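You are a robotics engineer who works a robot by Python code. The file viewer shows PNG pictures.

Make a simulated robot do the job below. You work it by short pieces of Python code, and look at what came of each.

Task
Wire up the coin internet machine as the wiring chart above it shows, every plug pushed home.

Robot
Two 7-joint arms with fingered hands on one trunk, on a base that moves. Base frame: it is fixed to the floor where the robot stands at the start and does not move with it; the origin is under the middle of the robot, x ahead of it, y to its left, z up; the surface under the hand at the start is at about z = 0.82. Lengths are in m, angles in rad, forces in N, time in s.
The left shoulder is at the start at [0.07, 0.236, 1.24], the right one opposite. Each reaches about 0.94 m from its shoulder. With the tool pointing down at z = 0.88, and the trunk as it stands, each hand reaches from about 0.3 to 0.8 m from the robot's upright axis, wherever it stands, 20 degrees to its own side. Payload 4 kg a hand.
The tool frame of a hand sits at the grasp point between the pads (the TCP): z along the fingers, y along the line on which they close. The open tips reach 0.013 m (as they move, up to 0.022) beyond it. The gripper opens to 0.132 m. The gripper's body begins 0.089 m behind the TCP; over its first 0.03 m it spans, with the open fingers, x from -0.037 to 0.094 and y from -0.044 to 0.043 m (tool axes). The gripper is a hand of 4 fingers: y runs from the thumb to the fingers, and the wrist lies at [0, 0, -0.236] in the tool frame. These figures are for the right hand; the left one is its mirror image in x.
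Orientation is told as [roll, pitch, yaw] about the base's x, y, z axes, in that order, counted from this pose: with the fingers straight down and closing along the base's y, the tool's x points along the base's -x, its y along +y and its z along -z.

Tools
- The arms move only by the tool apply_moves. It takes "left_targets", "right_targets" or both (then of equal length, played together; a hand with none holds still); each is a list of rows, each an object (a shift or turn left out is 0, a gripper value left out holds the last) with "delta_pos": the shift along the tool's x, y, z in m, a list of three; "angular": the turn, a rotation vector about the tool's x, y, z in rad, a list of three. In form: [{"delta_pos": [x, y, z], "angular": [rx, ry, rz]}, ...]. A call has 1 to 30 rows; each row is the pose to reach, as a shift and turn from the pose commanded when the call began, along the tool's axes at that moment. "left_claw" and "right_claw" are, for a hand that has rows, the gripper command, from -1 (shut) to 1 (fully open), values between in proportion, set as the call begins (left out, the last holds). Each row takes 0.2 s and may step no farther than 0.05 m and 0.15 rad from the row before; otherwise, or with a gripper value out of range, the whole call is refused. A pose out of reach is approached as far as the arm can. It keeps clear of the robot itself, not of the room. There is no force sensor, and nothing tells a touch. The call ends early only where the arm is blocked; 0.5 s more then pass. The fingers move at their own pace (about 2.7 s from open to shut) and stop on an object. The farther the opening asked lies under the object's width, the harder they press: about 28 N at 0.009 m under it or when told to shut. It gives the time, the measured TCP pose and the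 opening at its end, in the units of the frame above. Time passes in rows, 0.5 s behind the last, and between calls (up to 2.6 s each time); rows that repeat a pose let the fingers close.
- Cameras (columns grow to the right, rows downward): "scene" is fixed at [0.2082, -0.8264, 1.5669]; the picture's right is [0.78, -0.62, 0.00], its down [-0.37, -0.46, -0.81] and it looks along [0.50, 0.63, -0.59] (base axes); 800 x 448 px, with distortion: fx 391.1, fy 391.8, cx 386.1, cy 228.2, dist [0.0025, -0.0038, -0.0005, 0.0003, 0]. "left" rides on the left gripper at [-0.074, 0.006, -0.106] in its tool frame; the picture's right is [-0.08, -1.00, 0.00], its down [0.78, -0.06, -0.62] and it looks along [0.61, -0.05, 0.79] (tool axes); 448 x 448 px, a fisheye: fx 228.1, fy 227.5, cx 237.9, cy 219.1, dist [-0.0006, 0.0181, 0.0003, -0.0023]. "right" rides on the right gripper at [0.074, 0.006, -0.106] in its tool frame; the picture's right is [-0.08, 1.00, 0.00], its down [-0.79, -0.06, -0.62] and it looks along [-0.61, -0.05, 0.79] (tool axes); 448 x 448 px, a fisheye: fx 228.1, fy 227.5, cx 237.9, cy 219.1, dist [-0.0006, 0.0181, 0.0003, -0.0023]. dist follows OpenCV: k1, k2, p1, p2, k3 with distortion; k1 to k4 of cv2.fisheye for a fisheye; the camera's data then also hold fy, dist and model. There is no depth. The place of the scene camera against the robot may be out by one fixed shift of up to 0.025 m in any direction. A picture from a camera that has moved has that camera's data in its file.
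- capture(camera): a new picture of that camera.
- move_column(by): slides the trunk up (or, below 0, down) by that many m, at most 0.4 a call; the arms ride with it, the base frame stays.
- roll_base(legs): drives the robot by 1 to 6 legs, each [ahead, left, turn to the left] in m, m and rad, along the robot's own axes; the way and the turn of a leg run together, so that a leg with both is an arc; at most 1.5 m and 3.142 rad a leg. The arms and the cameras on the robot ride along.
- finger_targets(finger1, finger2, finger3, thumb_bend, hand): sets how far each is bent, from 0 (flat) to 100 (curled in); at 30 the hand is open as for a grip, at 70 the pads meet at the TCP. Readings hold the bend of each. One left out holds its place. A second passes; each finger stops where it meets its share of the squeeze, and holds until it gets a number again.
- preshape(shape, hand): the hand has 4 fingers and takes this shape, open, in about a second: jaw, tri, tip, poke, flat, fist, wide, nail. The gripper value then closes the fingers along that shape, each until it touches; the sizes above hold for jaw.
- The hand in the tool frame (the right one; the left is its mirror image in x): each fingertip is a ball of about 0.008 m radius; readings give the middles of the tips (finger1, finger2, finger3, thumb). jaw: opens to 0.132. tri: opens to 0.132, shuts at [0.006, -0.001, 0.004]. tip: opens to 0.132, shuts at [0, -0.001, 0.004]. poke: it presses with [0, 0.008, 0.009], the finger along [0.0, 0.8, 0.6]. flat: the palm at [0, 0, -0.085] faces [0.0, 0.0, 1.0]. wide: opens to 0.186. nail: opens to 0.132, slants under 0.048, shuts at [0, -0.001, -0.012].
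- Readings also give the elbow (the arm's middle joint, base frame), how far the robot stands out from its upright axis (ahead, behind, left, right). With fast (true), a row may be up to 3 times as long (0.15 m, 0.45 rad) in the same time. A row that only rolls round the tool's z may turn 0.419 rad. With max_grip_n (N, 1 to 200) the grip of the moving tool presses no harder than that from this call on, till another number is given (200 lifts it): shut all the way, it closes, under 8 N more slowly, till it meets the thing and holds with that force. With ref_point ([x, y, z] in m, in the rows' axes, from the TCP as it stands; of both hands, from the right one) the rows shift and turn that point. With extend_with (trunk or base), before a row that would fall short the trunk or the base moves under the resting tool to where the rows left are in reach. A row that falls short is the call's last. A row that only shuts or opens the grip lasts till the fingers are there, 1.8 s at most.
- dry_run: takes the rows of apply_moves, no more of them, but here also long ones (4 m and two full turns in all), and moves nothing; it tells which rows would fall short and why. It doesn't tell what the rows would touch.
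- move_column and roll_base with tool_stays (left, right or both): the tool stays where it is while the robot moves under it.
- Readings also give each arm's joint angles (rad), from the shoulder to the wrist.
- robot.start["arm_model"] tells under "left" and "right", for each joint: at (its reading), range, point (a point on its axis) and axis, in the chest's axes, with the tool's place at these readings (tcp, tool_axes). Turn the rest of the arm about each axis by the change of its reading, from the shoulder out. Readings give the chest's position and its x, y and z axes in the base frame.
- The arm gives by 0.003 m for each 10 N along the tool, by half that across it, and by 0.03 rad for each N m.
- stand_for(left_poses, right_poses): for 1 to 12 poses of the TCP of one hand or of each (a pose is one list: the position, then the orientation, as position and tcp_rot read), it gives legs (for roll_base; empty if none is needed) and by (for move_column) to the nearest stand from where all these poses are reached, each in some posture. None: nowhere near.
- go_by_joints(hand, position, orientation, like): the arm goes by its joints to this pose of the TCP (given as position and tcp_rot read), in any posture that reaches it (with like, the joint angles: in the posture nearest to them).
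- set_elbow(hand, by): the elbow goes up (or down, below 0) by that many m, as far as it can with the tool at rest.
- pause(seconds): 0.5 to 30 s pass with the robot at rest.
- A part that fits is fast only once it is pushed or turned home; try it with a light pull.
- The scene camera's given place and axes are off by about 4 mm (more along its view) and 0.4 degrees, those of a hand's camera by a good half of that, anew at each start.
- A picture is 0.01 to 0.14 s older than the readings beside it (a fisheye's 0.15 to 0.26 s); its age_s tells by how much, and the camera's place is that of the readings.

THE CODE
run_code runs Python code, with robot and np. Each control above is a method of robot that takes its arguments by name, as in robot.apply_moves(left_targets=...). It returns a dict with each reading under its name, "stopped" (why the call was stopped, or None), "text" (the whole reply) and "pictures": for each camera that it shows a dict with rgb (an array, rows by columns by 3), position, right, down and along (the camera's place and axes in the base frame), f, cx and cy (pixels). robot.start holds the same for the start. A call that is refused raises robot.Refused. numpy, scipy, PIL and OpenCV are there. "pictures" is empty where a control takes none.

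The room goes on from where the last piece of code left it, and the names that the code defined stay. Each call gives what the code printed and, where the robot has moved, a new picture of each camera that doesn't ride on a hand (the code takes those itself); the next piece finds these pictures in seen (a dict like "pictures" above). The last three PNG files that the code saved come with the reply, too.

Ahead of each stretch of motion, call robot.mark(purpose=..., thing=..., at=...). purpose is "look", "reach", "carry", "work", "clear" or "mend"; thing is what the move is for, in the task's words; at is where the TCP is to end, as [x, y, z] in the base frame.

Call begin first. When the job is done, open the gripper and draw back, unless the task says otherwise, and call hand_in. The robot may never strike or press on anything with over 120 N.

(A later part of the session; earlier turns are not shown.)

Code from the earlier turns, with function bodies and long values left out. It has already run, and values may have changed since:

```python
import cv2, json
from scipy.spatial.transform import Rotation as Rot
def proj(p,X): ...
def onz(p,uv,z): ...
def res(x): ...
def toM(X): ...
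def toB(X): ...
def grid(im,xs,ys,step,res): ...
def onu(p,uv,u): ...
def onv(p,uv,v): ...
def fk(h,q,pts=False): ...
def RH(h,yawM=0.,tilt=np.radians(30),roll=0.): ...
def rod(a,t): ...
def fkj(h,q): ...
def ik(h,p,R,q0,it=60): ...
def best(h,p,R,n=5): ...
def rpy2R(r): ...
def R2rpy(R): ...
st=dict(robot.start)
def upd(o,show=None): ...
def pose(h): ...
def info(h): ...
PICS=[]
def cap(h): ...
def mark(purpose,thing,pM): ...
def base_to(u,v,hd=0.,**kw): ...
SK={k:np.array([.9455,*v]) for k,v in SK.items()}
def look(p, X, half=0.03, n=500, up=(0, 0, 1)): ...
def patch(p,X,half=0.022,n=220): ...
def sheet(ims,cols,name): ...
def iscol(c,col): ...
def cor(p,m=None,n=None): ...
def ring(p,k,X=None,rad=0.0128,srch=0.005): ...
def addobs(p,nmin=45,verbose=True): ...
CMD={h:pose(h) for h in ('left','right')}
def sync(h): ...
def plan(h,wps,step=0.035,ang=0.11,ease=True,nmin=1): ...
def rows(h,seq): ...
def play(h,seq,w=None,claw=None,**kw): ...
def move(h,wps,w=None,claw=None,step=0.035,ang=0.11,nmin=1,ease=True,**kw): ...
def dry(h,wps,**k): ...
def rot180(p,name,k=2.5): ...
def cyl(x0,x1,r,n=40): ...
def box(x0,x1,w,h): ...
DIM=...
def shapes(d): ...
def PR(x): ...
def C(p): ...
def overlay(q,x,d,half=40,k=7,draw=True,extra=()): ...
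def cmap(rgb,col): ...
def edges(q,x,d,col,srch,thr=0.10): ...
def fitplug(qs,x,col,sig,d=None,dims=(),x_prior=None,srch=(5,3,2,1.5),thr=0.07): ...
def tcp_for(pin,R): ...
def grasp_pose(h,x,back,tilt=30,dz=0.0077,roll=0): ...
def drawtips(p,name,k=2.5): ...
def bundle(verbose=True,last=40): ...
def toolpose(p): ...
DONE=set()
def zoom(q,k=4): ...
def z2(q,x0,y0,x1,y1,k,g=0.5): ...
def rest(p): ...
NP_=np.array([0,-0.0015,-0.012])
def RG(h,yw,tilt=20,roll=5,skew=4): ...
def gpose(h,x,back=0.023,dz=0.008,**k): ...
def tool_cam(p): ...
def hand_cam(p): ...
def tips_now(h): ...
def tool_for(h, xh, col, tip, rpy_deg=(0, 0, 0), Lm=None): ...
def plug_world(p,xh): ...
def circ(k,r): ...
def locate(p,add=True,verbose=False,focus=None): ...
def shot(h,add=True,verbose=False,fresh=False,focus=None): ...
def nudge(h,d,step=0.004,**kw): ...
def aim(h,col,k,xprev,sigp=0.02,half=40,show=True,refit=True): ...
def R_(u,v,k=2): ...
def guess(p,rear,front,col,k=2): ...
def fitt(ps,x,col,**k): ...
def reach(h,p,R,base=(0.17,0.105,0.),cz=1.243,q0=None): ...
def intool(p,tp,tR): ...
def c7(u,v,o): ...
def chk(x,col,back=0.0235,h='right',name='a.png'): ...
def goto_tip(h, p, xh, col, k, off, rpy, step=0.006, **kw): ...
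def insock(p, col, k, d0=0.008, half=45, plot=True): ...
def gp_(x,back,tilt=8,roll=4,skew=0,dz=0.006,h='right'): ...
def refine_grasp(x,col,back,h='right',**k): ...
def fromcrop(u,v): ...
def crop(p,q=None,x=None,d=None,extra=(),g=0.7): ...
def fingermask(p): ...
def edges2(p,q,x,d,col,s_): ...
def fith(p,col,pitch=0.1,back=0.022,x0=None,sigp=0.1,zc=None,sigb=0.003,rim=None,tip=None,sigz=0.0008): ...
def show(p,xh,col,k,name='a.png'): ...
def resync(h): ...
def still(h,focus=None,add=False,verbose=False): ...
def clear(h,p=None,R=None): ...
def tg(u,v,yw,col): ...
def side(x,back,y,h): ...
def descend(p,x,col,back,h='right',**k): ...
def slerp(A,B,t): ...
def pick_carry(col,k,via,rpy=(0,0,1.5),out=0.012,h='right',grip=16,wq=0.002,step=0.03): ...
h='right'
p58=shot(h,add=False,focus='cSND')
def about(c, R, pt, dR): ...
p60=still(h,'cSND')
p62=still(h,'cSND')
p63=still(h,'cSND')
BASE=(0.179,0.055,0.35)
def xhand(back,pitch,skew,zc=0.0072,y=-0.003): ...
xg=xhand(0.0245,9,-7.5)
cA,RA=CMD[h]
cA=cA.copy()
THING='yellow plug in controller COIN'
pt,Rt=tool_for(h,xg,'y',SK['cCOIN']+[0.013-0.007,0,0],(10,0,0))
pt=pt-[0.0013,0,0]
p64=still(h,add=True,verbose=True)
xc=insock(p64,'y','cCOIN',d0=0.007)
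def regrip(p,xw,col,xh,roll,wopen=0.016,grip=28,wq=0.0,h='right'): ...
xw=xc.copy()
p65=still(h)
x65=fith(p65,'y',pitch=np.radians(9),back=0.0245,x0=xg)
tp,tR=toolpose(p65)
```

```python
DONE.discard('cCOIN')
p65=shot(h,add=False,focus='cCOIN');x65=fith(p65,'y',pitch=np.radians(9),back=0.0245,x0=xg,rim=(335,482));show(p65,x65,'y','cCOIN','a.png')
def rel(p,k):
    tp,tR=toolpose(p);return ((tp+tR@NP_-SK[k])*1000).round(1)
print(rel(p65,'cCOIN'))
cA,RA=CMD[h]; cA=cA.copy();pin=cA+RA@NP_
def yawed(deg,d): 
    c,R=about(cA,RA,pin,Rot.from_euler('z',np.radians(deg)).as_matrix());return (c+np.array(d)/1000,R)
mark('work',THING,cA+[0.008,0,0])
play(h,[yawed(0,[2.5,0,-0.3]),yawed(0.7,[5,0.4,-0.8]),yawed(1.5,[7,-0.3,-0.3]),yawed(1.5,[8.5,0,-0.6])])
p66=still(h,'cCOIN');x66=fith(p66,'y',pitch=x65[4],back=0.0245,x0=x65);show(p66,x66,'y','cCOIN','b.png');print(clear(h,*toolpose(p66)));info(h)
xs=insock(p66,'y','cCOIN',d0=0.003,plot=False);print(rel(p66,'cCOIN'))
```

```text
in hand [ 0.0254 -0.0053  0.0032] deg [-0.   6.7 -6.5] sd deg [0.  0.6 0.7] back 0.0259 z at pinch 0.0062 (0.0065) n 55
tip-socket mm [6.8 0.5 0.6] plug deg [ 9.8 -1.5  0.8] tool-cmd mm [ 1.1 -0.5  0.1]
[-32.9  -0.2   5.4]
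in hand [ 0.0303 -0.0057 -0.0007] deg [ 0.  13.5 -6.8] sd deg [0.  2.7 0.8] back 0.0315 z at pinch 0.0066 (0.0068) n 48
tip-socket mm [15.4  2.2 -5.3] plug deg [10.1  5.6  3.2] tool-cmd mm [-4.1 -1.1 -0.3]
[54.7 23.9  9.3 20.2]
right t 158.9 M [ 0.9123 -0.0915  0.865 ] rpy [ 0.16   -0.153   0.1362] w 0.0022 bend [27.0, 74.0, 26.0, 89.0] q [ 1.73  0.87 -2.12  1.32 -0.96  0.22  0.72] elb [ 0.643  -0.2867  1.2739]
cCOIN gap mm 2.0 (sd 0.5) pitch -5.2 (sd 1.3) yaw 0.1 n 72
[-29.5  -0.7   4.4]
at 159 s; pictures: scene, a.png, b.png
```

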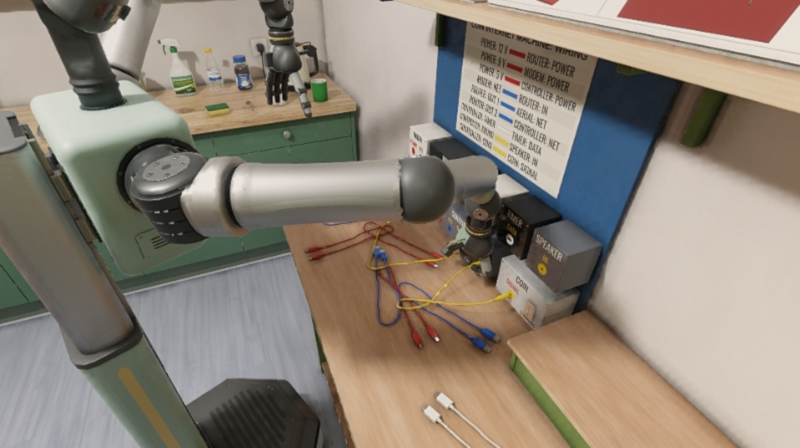

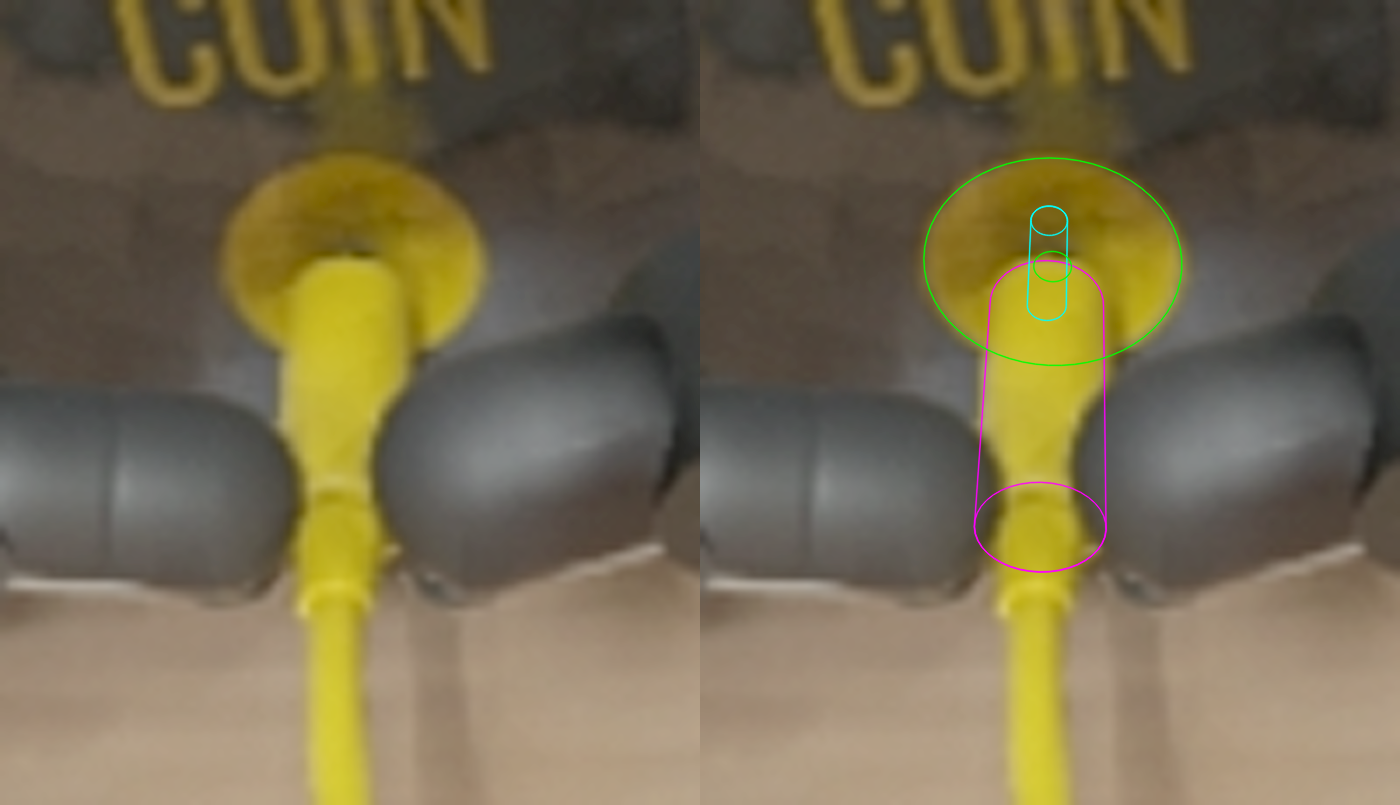

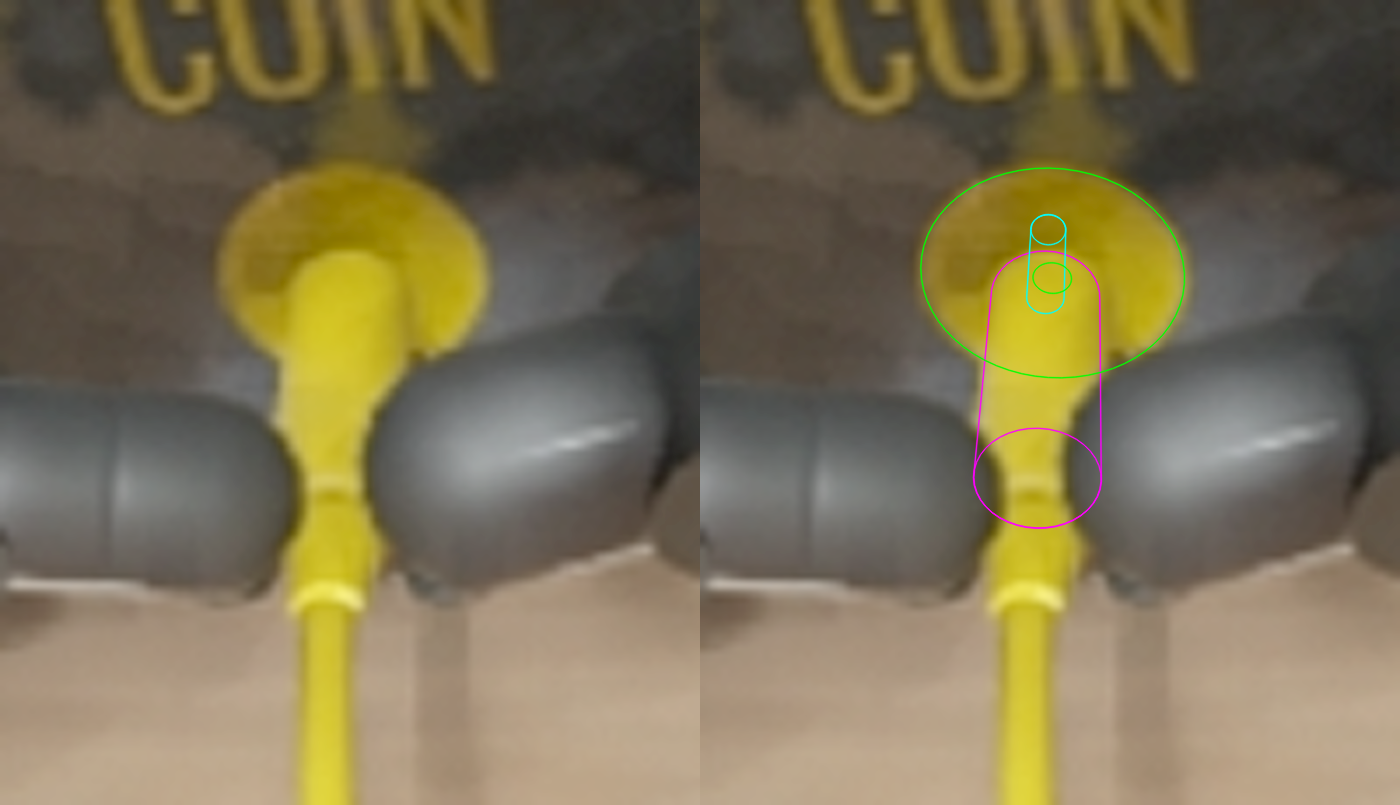

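```python
play(h,[yawed(1.5,[10.5,0,-0.2]),yawed(1.5,[12.5,-0.3,0]),yawed(1.5,[14,0,-0.2])])
p67=still(h,'cCOIN');x67=fith(p67,'y',pitch=x65[4],back=0.0255,x0=x65,rim=(333,480));show(p67,x67,'y','cCOIN','b.png');print(clear(h,*toolpose(p67)));info(h)
xs=insock(p67,'y','cCOIN',d0=0.000,plot=False);print(rel(p67,'cCOIN'))
```

```text
in hand [ 0.026  -0.0051  0.0038] deg [-0.   5.  -6.4] sd deg [0.  0.7 0.8] back 0.0265 z at pinch 0.0061 (0.0068) n 42
tip-socket mm [12.8  1.6 -0.1] plug deg [ 9.9 -2.6  2.1] tool-cmd mm [-7.4 -0.6 -1.1]
[52.5 21.7  7.1 18. ]
right t 160.3 M [ 0.9146 -0.0901  0.8648] rpy [ 0.158  -0.151   0.1362] w 0.0028 bend [27.0, 74.0, 26.0, 89.0] q [ 1.72  0.86 -2.12  1.3  -0.96  0.23  0.71] elb [ 0.6439 -0.2845  1.2676]
cCOIN gap mm 0.8 (sd 0.5) pitch -4.0 (sd 1.3) yaw -0.2 n 67
[-27.3  -0.3   3.9]
at 160 s; pictures: scene, b.png
```

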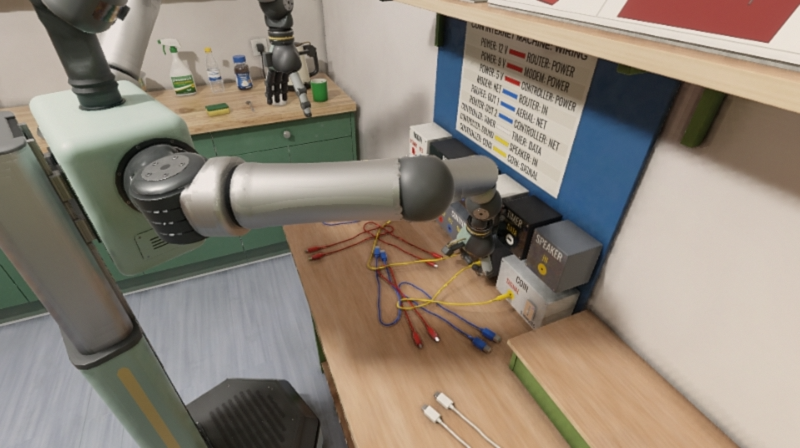

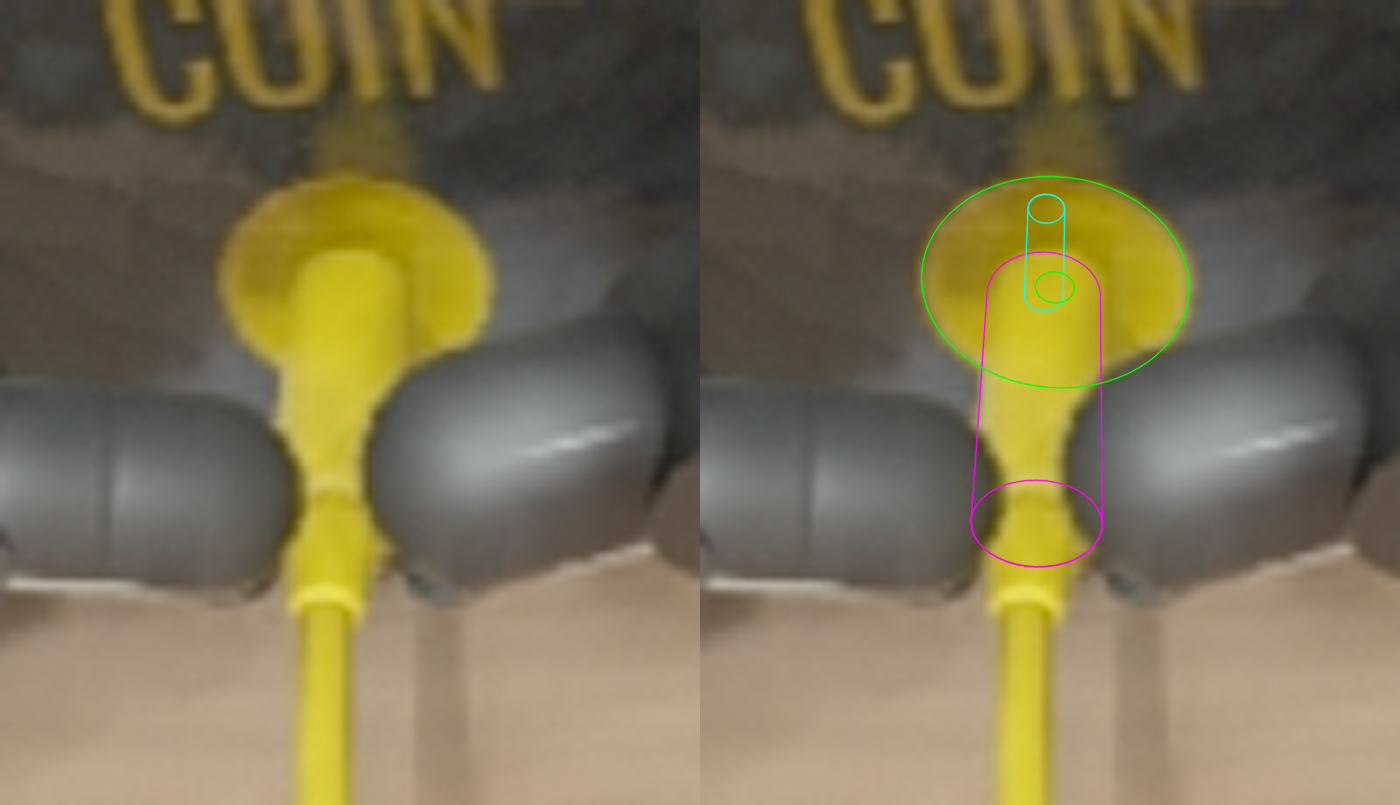

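```python
play(h,[yawed(1.5,[14,-0.9,1.0]),yawed(1.5,[14,-0.9,1.8]),yawed(1.5,[14,0.3,1.2]),yawed(1.5,[14,-0.4,0.8])])
p68=still(h,'cCOIN');x68=fith(p68,'y',pitch=x65[4],back=0.0255,x0=x67,rim=(333,480));show(p68,x68,'y','cCOIN','b.png');print(clear(h,*toolpose(p68)));info(h)
xs=insock(p68,'y','cCOIN',d0=0.000,plot=False);print(rel(p68,'cCOIN'))
```

```text
in hand [ 0.0259 -0.0054  0.0037] deg [ 0.   5.4 -7.9] sd deg [0.  0.6 0.8] back 0.0264 z at pinch 0.0062 (0.0068) n 42
tip-socket mm [12.5  0.4  0.3] plug deg [10.1 -1.9  0.9] tool-cmd mm [-7.6 -0.8 -1.3]
[52.8 21.9  7.4 18.2]
right t 161.9 M [ 0.9147 -0.0907  0.8654] rpy [ 0.159  -0.148   0.1382] w 0.0027 bend [27.0, 74.0, 26.0, 89.0] q [ 1.72  0.86 -2.12  1.3  -0.96  0.24  0.71] elb [ 0.6446 -0.2857  1.2704]
cCOIN gap mm 0.4 (sd 0.5) pitch -3.1 (sd 1.2) yaw 0.7 n 66
[-27.5  -0.9   4.8]
at 162 s; pictures: scene, b.png
```

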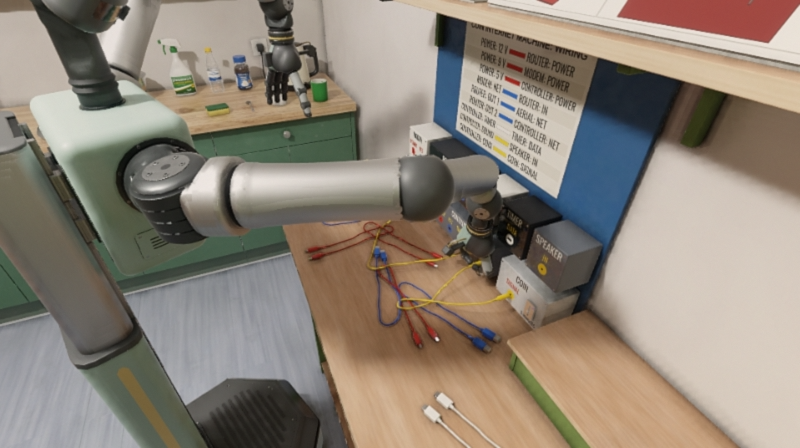

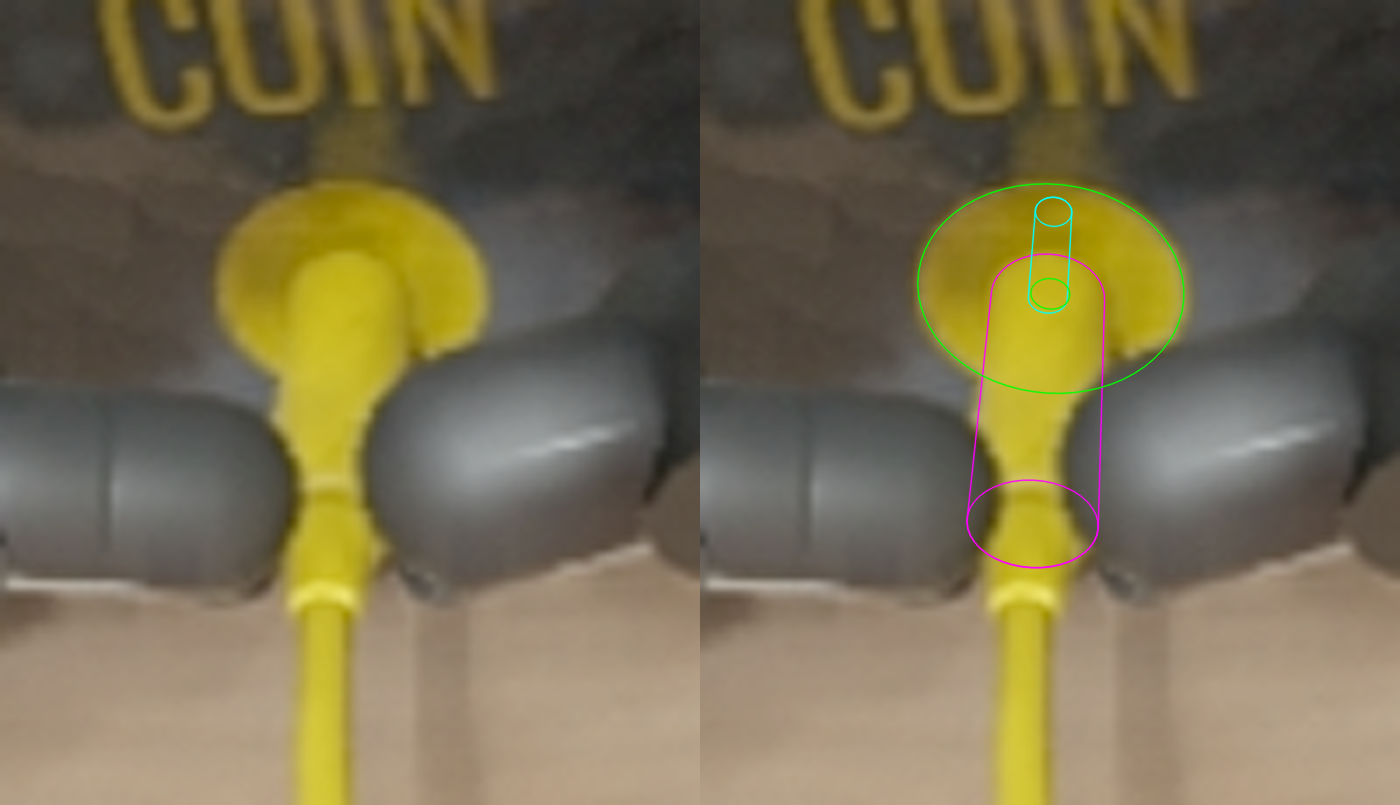

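```python
def face(p,k,half=0.016,res=0.00008,lo=None,hi=None,marks=True):
    vs=np.arange(half,-half,-res);zs=np.arange(half,-half,-res);V,Z=np.meshgrid(vs,zs)
    X=SK[k]+np.stack([0*V,V,Z],-1);uv=proj(C(p),toB(X.reshape(-1,3))).reshape(V.shape+(2,)).astype(np.float32)
    im=cv2.remap(p['rgb'],uv[...,0],uv[...,1],cv2.INTER_CUBIC).astype(float)
    c=im[np.hypot(V,Z)<0.011];lo=np.percentile(c,1)*0.5 if lo is None else lo;hi=np.percentile(c,99.5)
    im=np.clip((im-lo)/(hi-lo)*255,0,255).astype(np.uint8).copy()
    n=len(vs)//2
    if marks:
        for r in (0.012,0.0051):
            for a in np.arange(0,360,20):cv2.circle(im,(int(n+r/res*np.cos(np.radians(a))),int(n+r/res*np.sin(np.radians(a)))),1,(255,0,255),-1)
    d=toM(C(p)['position'])-SK[k];print(k,'cam rel',(d*1000).round(0))
    return im
sheet([face(p60,'cSND'),face(p62,'cSND'),face(p63,'cSND'),face(p66,'cCOIN'),face(p67,'cCOIN'),face(p68,'cCOIN')],3,'a.png')
```

```text
cSND cam rel [-121.    8.   77.]
cSND cam rel [-118.    5.   78.]
cSND cam rel [-118.    4.   78.]
cCOIN cam rel [-115.  -21.   86.]
cCOIN cam rel [-113.  -20.   86.]
cCOIN cam rel [-113.  -21.   87.]
at 162 s; pictures: a.png
```

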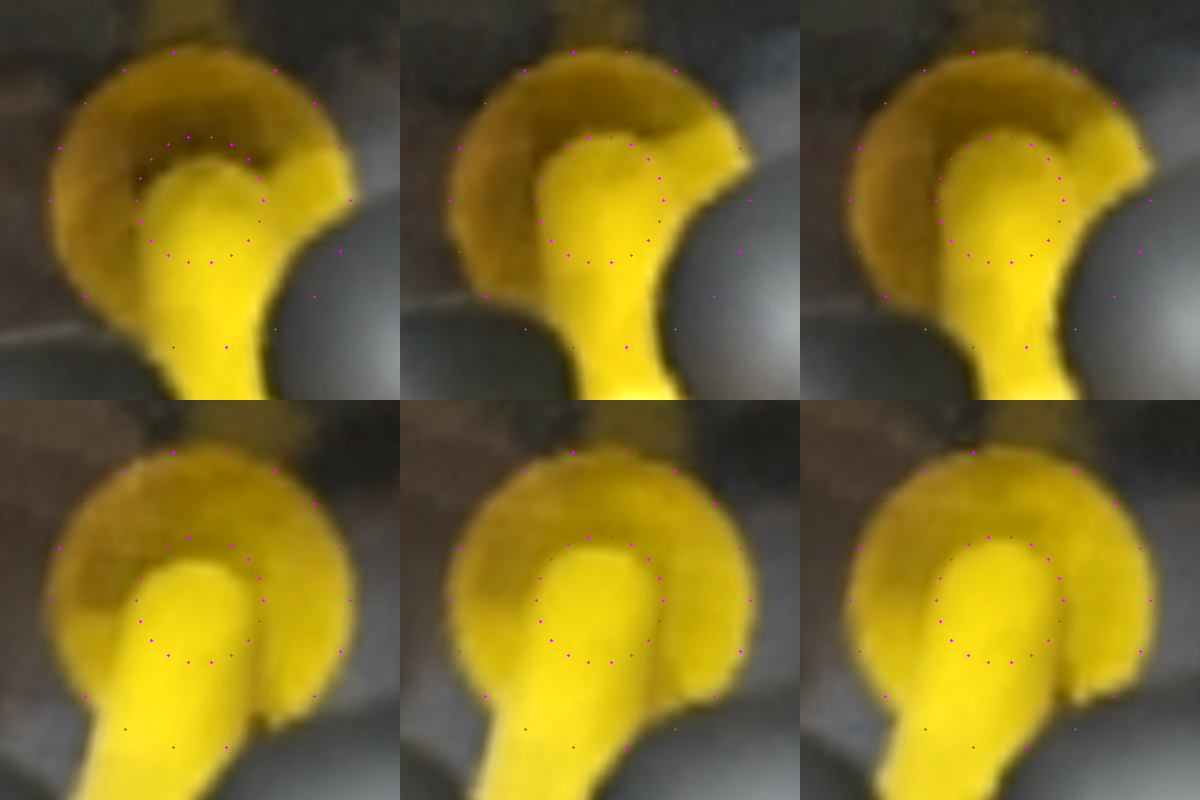

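```python
def rimu(p,k,px,r=0.0048):
    q=C(p);o=toM(q['position']);a=toM(onz(q,fromcrop(*px),SK[k][2]));d=(a-o)/np.linalg.norm(a-o)
    # point of the ray at distance r from the socket axis (first hit)
    ts=np.linspace(0.05,0.2,3000);P=o+ts[:,None]*d-SK[k];rr=np.hypot(P[:,1],P[:,2]);i=np.argmax(rr<r)
    return (P[i]*1000).round(1)
for p,k,px,fr in ((p58,'cSND',(338,480),(322,277)),(p60,'cSND',(342,480),(343,281)),(p62,'cSND',(341,481),(341,283)),(p63,'cSND',(339,478),(343,279)),(p65,'cCOIN',(335,482),(347,258)),(p67,'cCOIN',(333,480),(347,250)),(p68,'cCOIN',(331,482),(348,251))):
    print(k,rimu(p,k,px),rimu(p,k,fr,0.005),rel(p,k))
```

```text
cSND [-35.1   0.3   4.8] [-7.3  0.5  5. ] [-31.6   0.7   3.1]
cSND [-30.3  -0.3   4.8] [-3.   0.2  5. ] [-26.9   0.6   3.1]
cSND [-26.3  -0.8   4.7] [0.6 0.4 5. ] [-23.4   0.1   3.5]
cSND [-26.5  -0.9   4.7] [0.9 0.1 5. ] [-23.9  -0.1   3.5]
cCOIN [-33.9  -0.6   4.7] [-5.6 -0.5  5. ] [-32.9  -0.2   5.4]
cCOIN [-29.5  -0.9   4.7] [-1.2 -0.2  5. ] [-27.3  -0.3   3.9]
cCOIN [-28.9  -1.1   4.6] [-0.3 -0.6  5. ] [-27.5  -0.9   4.8]
at 162 s; pictures: none, as the robot has not moved
```

```python
play(h,[yawed(1.5,[9.5,-0.4,0.6]),yawed(1.5,[5.0,-0.4,0.3])])
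p69=still(h,'cCOIN');x69=fith(p69,'y',pitch=x65[4],back=0.0255,x0=x67,rim=(333,480));show(p69,x69,'y','cCOIN','b.png');info(h)
xs=insock(p69,'y','cCOIN',d0=0.000,plot=False);print(rel(p69,'cCOIN'))
sheet([face(p63,'cSND'),face(p68,'cCOIN'),face(p69,'cCOIN')],3,'a.png')
```

```text
in hand [ 0.0251 -0.0061  0.0036] deg [ 0.   6.7 -9.7] sd deg [0.  0.7 0.7] back 0.0258 z at pinch 0.0067 (0.0068) n 38
tip-socket mm [11.8 -0.5  0.4] plug deg [10.5 -0.8 -0.9] tool-cmd mm [ 1.4 -0.6 -0.4]
right t 163.3 M [ 0.9139 -0.0897  0.8667] rpy [ 0.16   -0.159   0.1342] w 0.0022 bend [27.0, 74.0, 26.0, 89.0] q [ 1.73  0.88 -2.11  1.33 -0.96  0.21  0.72] elb [ 0.6425 -0.2924  1.2707]
cCOIN gap mm 0.4 (sd 0.5) pitch -3.0 (sd 1.3) yaw -1.7 n 62
[-27.6  -0.6   5.1]
cSND cam rel [-118.    4.   78.]
cCOIN cam rel [-113.  -21.   87.]
cCOIN cam rel [-114.  -20.   86.]
at 163 s; pictures: scene, b.png, a.png
```

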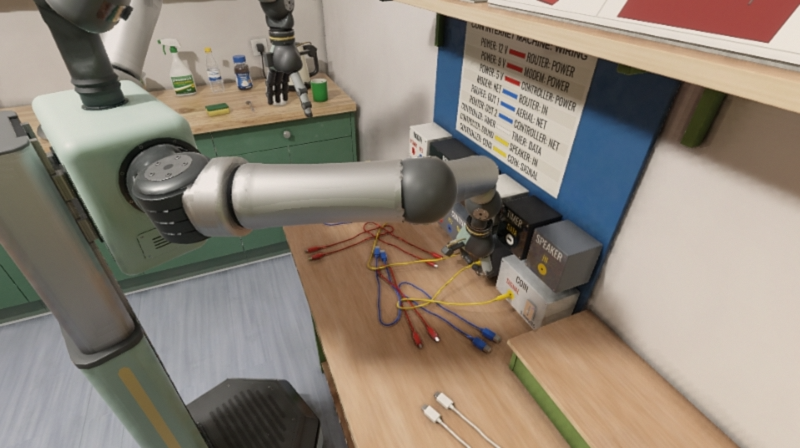

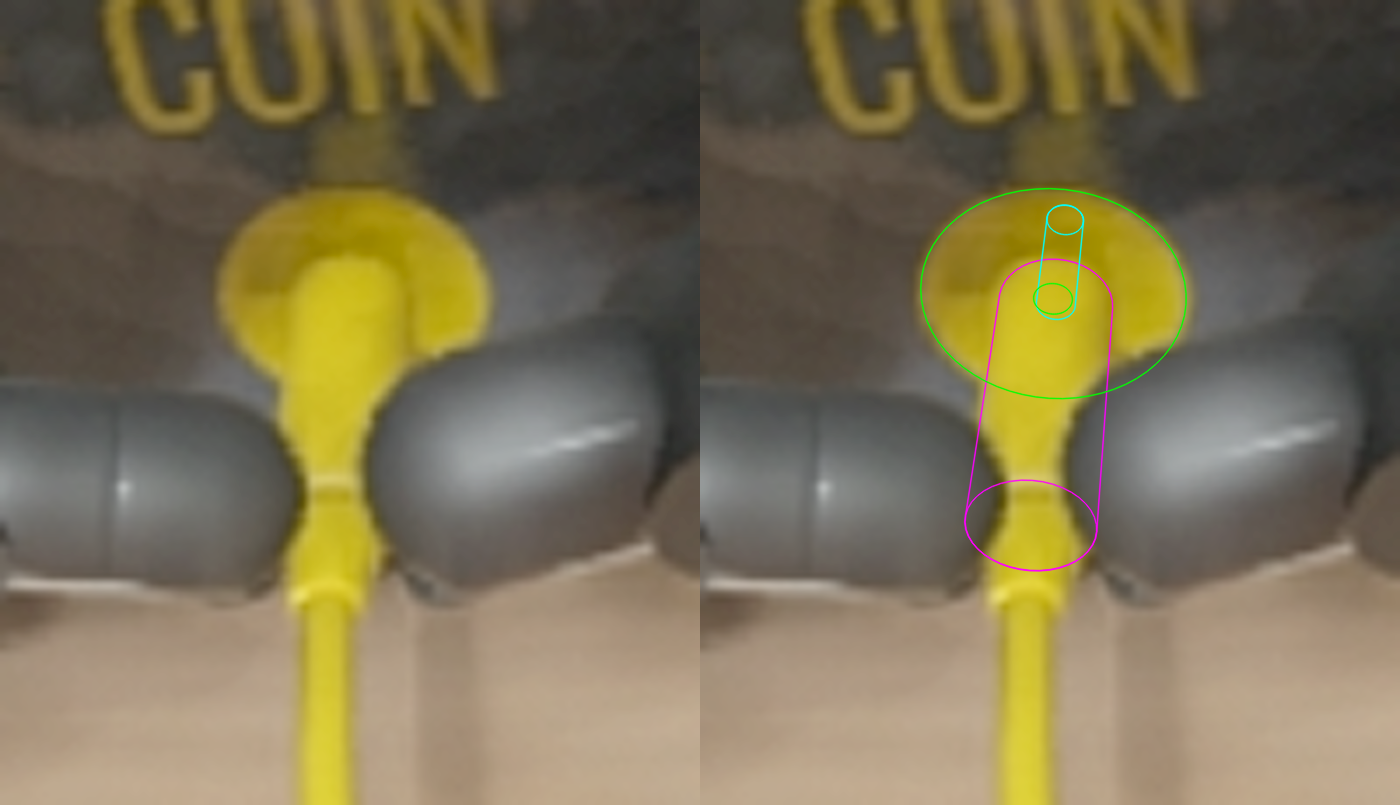

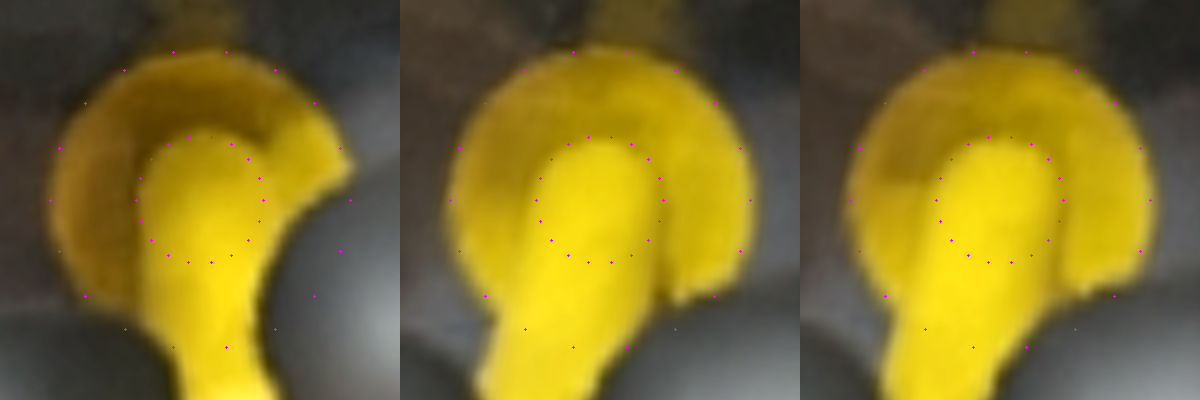

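```python
cA,RA=CMD[h]; cA=cA.copy()
mark('clear',THING,cA+[0,0,0.022])
play(h,[(cA,RA)],w=0.016)
DONE.add('cCOIN');DONE.discard('coin')
THING='yellow plug in coin SIGNAL'
xg=xhand(0.0235,10,-7,zc=0.008,y=-0.002)
pt,Rt=tool_for(h,xg,'y',SK['coin']+[0.013-0.0065,0,0],(10,0,0))
pt=pt-[0.0013,0,0]
mark('mend',THING,pt)
move(h,[(cA+[-0.003,-0.002,0.016],None),(cA+[-0.010,-0.025,0.032],slerp(RA,Rt,0.3)),(pt+[-0.004,0.025,0.032],Rt),(pt+[0,0,0.018],Rt)],w=0.02,step=0.02,ang=0.09)
p70=still(h,'coin',add=False,verbose=True);rot180(p70,'b.png',2);info(h)
xc=insock(p70,'y','coin',d0=0.007);xs=insock(p70,'y','cCOIN',d0=0.0,plot=False)
print((toolpose(p70)[0]-CMD[h][0])*1000)
```

```text
rings [('coin', 39, 0.0119)] n [ 0.0002  0.0002  0.0003  0.0002 -0.0005  0.0003]
right t 167.8 M [ 0.9107 -0.2132  0.8818] rpy [ 0.154  -0.19    0.1002] w 0.0192 bend [2.0, 70.0, 2.0, 53.0] q [ 1.8   1.11 -2.13  1.34 -0.99  0.22  0.52] elb [ 0.5945 -0.361   1.2721]
coin gap mm 7.2 (sd 0.6) pitch 1.7 (sd 1.2) yaw -1.4 n 96
cCOIN gap mm 3.3 (sd 0.8) pitch 2.1 (sd 1.8) yaw 3.9 n 61
[ 1.2553  1.2845 -0.3312]
at 168 s; pictures: scene, b.png, a.png
```

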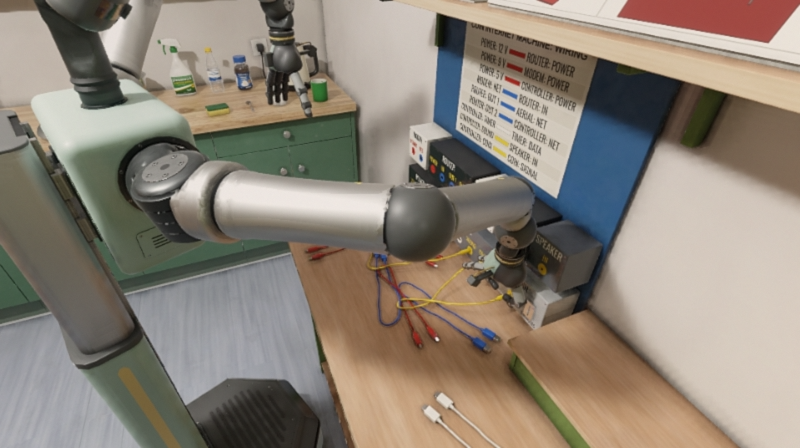

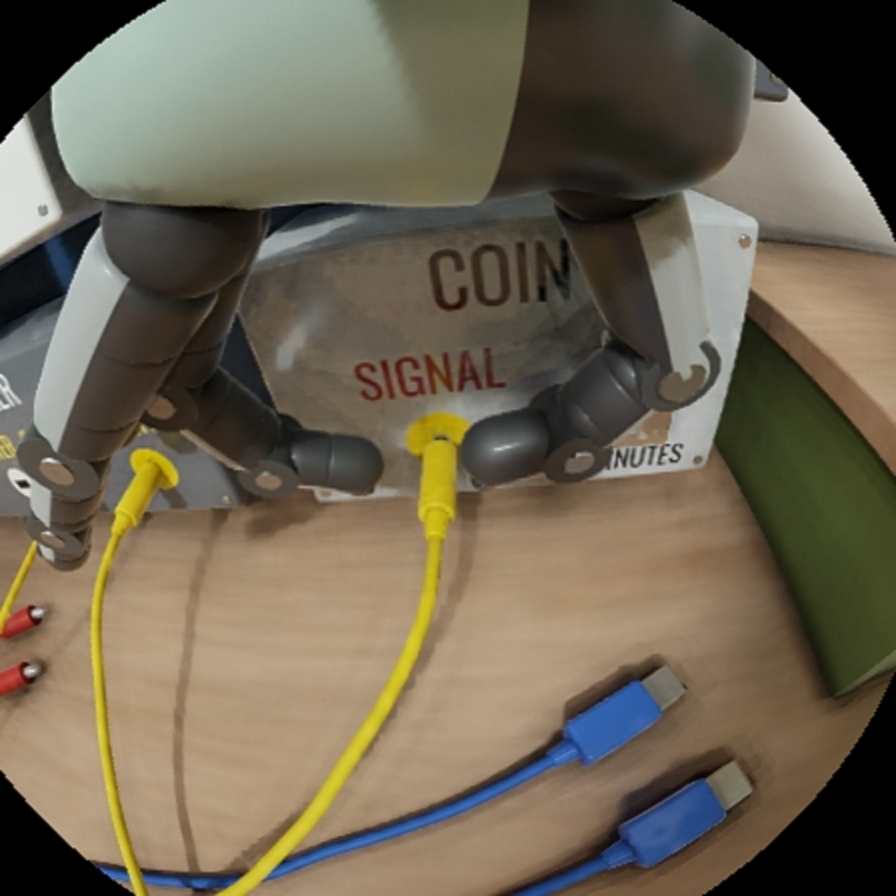

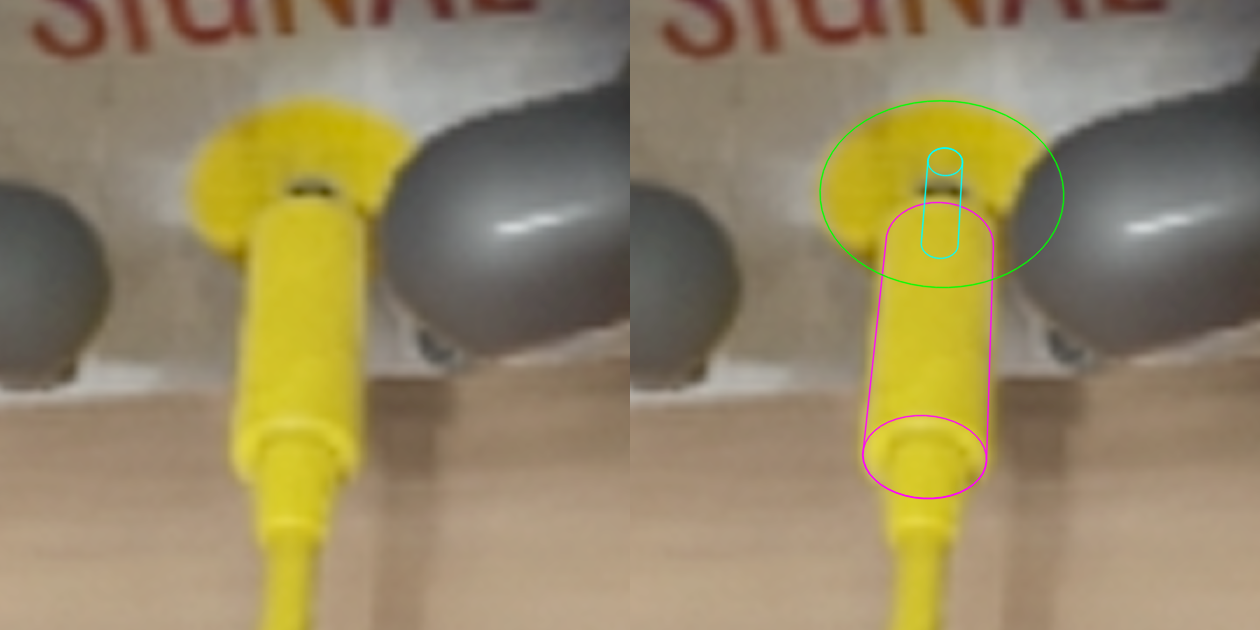

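```python
import copy
def refocus(p,k):
    q=dict(p);q['id']=len(PICS);PICS.append(q);was=k in DONE;DONE.discard(k);locate(q,False,True,k)
    if was:DONE.add(k)
    return q
q70=refocus(p70,'cCOIN')
xs=insock(q70,'y','cCOIN',d0=0.001,half=30)
sheet([face(q70,'cCOIN',half=0.02,res=0.00008),face(p70,'coin',half=0.02,res=0.00008)],2,'b.png')
```

```text
rings [('cCOIN', 60, 0.0122)] n [ 0.0002  0.0001  0.0003  0.0004 -0.0006 -0.0001]
cCOIN gap mm 3.3 (sd 0.8) pitch 2.4 (sd 1.8) yaw 4.0 n 61
cCOIN cam rel [-121. -140.  100.]
coin cam rel [-120.  -16.  100.]
at 168 s; pictures: a.png, b.png
```

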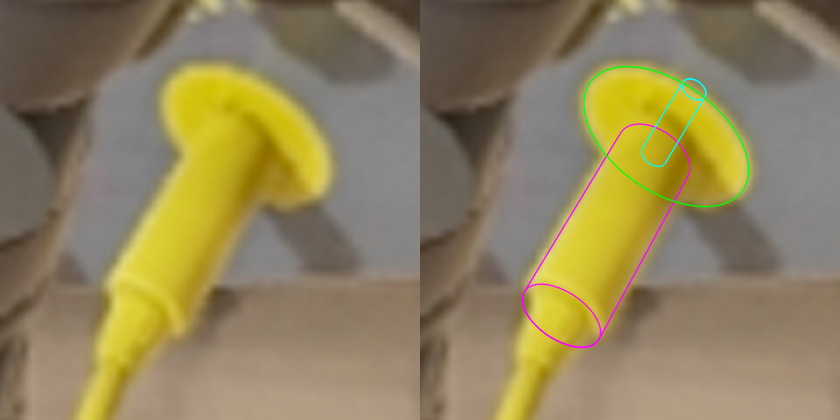

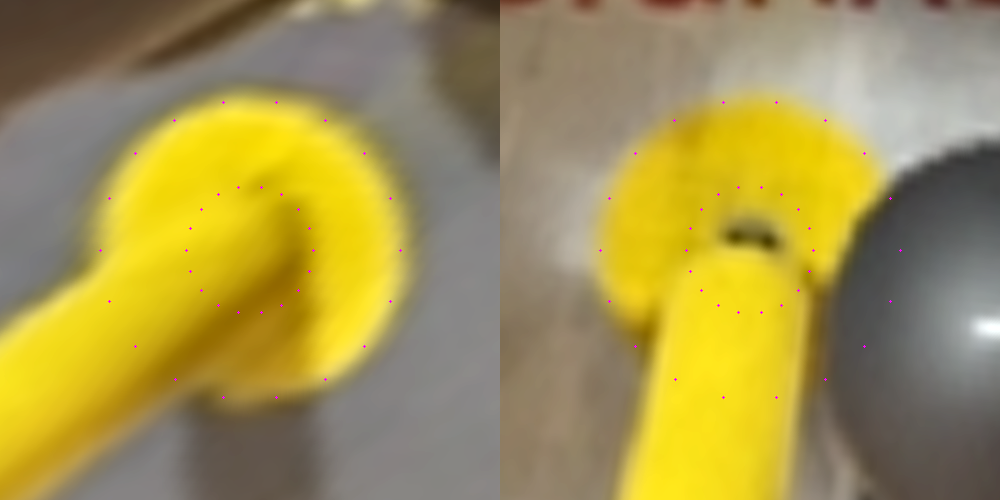

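```python
xw=xc.copy();xw[4]=np.radians(0.5);xw[5]=np.radians(-0.5)
regrip(p70,xw,'y',xg,10)
p71=still(h,'coin');x71=fith(p71,'y',pitch=np.radians(9),back=0.0235,x0=xg,sigp=0.03);show(p71,x71,'y','coin','b.png');print(clear(h,*toolpose(p71)));info(h)
xs=insock(p71,'y','coin',d0=0.007,plot=False);print(rel(p71,'coin'))
```

```text
in hand [ 0.0243 -0.0038  0.0025] deg [ 0.  10.4 -4.7] sd deg [0.  1.6 1.5] back 0.0249 z at pinch 0.0070 (0.0076) n 39
tip-socket mm [ 6.7  0.5 -0.5] plug deg [9.7 0.5 1.4] tool-cmd mm [ 0.8  0.2 -0.1]
[53.5 24.8  9.  23.1]
right t 170.6 M [ 0.9103 -0.2155  0.8658] rpy [ 0.158  -0.183   0.0782] w 0.0022 bend [19.0, 74.0, 17.0, 89.0] q [ 1.75  1.11 -2.13  1.32 -0.96  0.22  0.54] elb [ 0.5961 -0.3593  1.267 ]
coin gap mm 6.4 (sd 0.6) pitch -0.7 (sd 1.2) yaw 0.9 n 65
[-31.9  -1.    4.7]
at 171 s; pictures: scene, b.png
```

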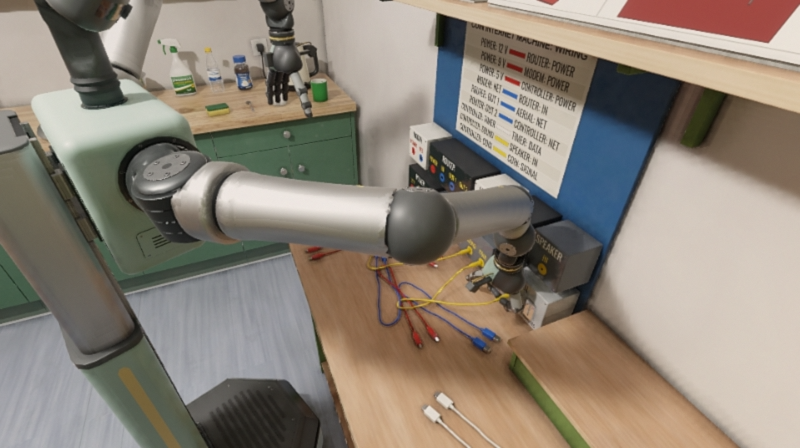

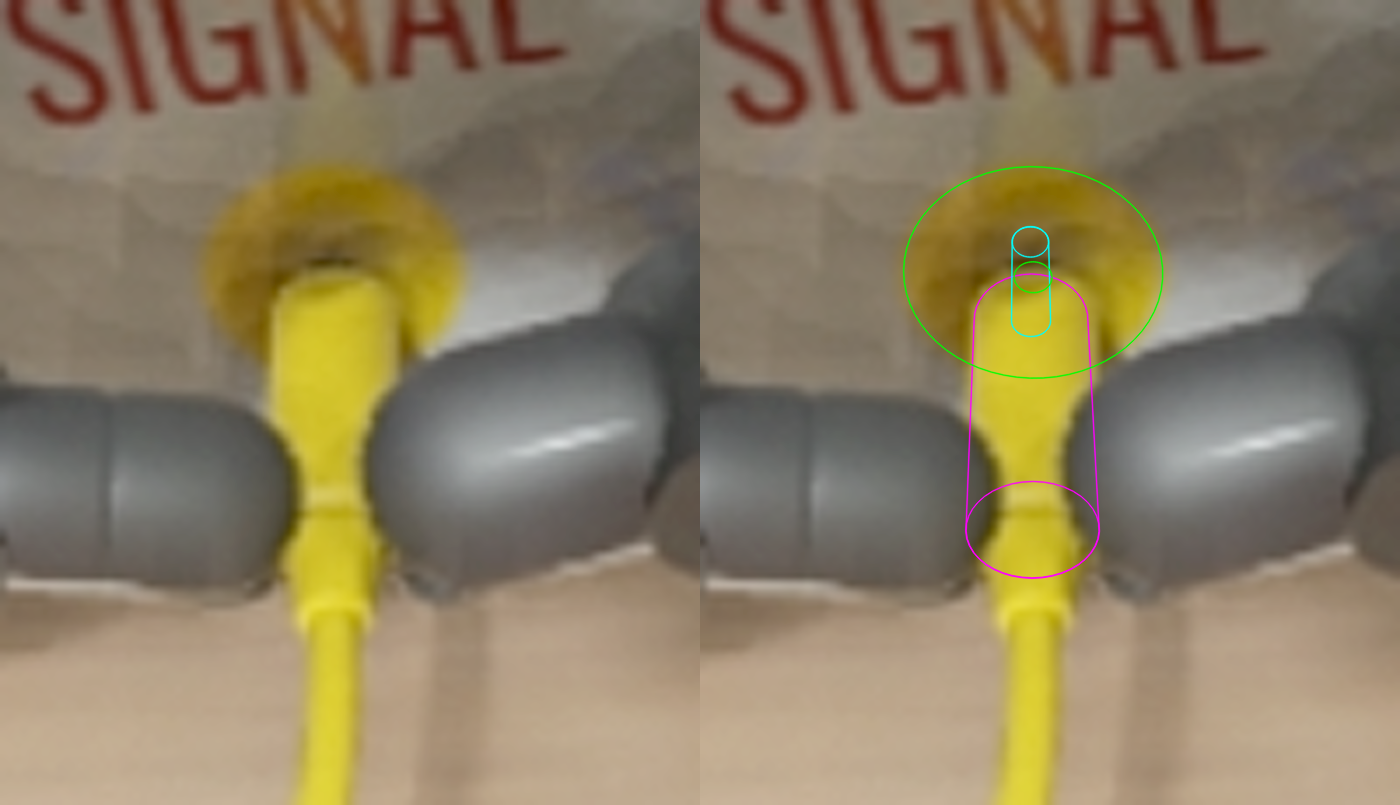

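```python
cA,RA=CMD[h]; cA=cA.copy();pin=cA+RA@NP_
mark('work',THING,cA+[0.008,0,0])
play(h,[yawed(0,[2.5,0.3,0]),yawed(0.3,[5,0.8,0.4]),yawed(0.6,[7,0.3,1.0]),yawed(0.9,[9,-0.1,0.5]),yawed(1.2,[10.5,0.5,0.2]),yawed(1.5,[12,0.5,0.7])])
p72=still(h,'coin');x72=fith(p72,'y',pitch=x71[4],back=0.0245,x0=x71,sigp=0.03);show(p72,x72,'y','coin','b.png');print(clear(h,*toolpose(p72)));info(h)
xs=insock(p72,'y','coin',d0=0.001,plot=False);print(rel(p72,'coin'))
sheet([face(p63,'cSND'),face(p69,'cCOIN'),face(p72,'coin')],3,'a.png')
```

```text
in hand [ 0.024  -0.0035  0.002 ] deg [-0.  11.3 -3.6] sd deg [0.  1.4 1.4] back 0.0248 z at pinch 0.0068 (0.0076) n 39
tip-socket mm [12.7  1.1 -1.1] plug deg [9.6 1.5 4. ] tool-cmd mm [-5.  -1.1 -0.5]
[48.1 18.8  2.5 16.6]
right t 172.8 M [ 0.9162 -0.2166  0.8659] rpy [ 0.158  -0.177   0.1002] w 0.0024 bend [27.0, 74.0, 27.0, 89.0] q [ 1.74  1.08 -2.13  1.26 -0.96  0.26  0.5 ] elb [ 0.6046 -0.3516  1.2662]
coin gap mm 0.9 (sd 0.5) pitch -2.5 (sd 1.2) yaw 2.7 n 70
[-25.6  -1.9   5. ]
cSND cam rel [-118.    4.   78.]
cCOIN cam rel [-114.  -20.   86.]
coin cam rel [-114.  -19.   84.]
at 173 s; pictures: scene, b.png, a.png
```

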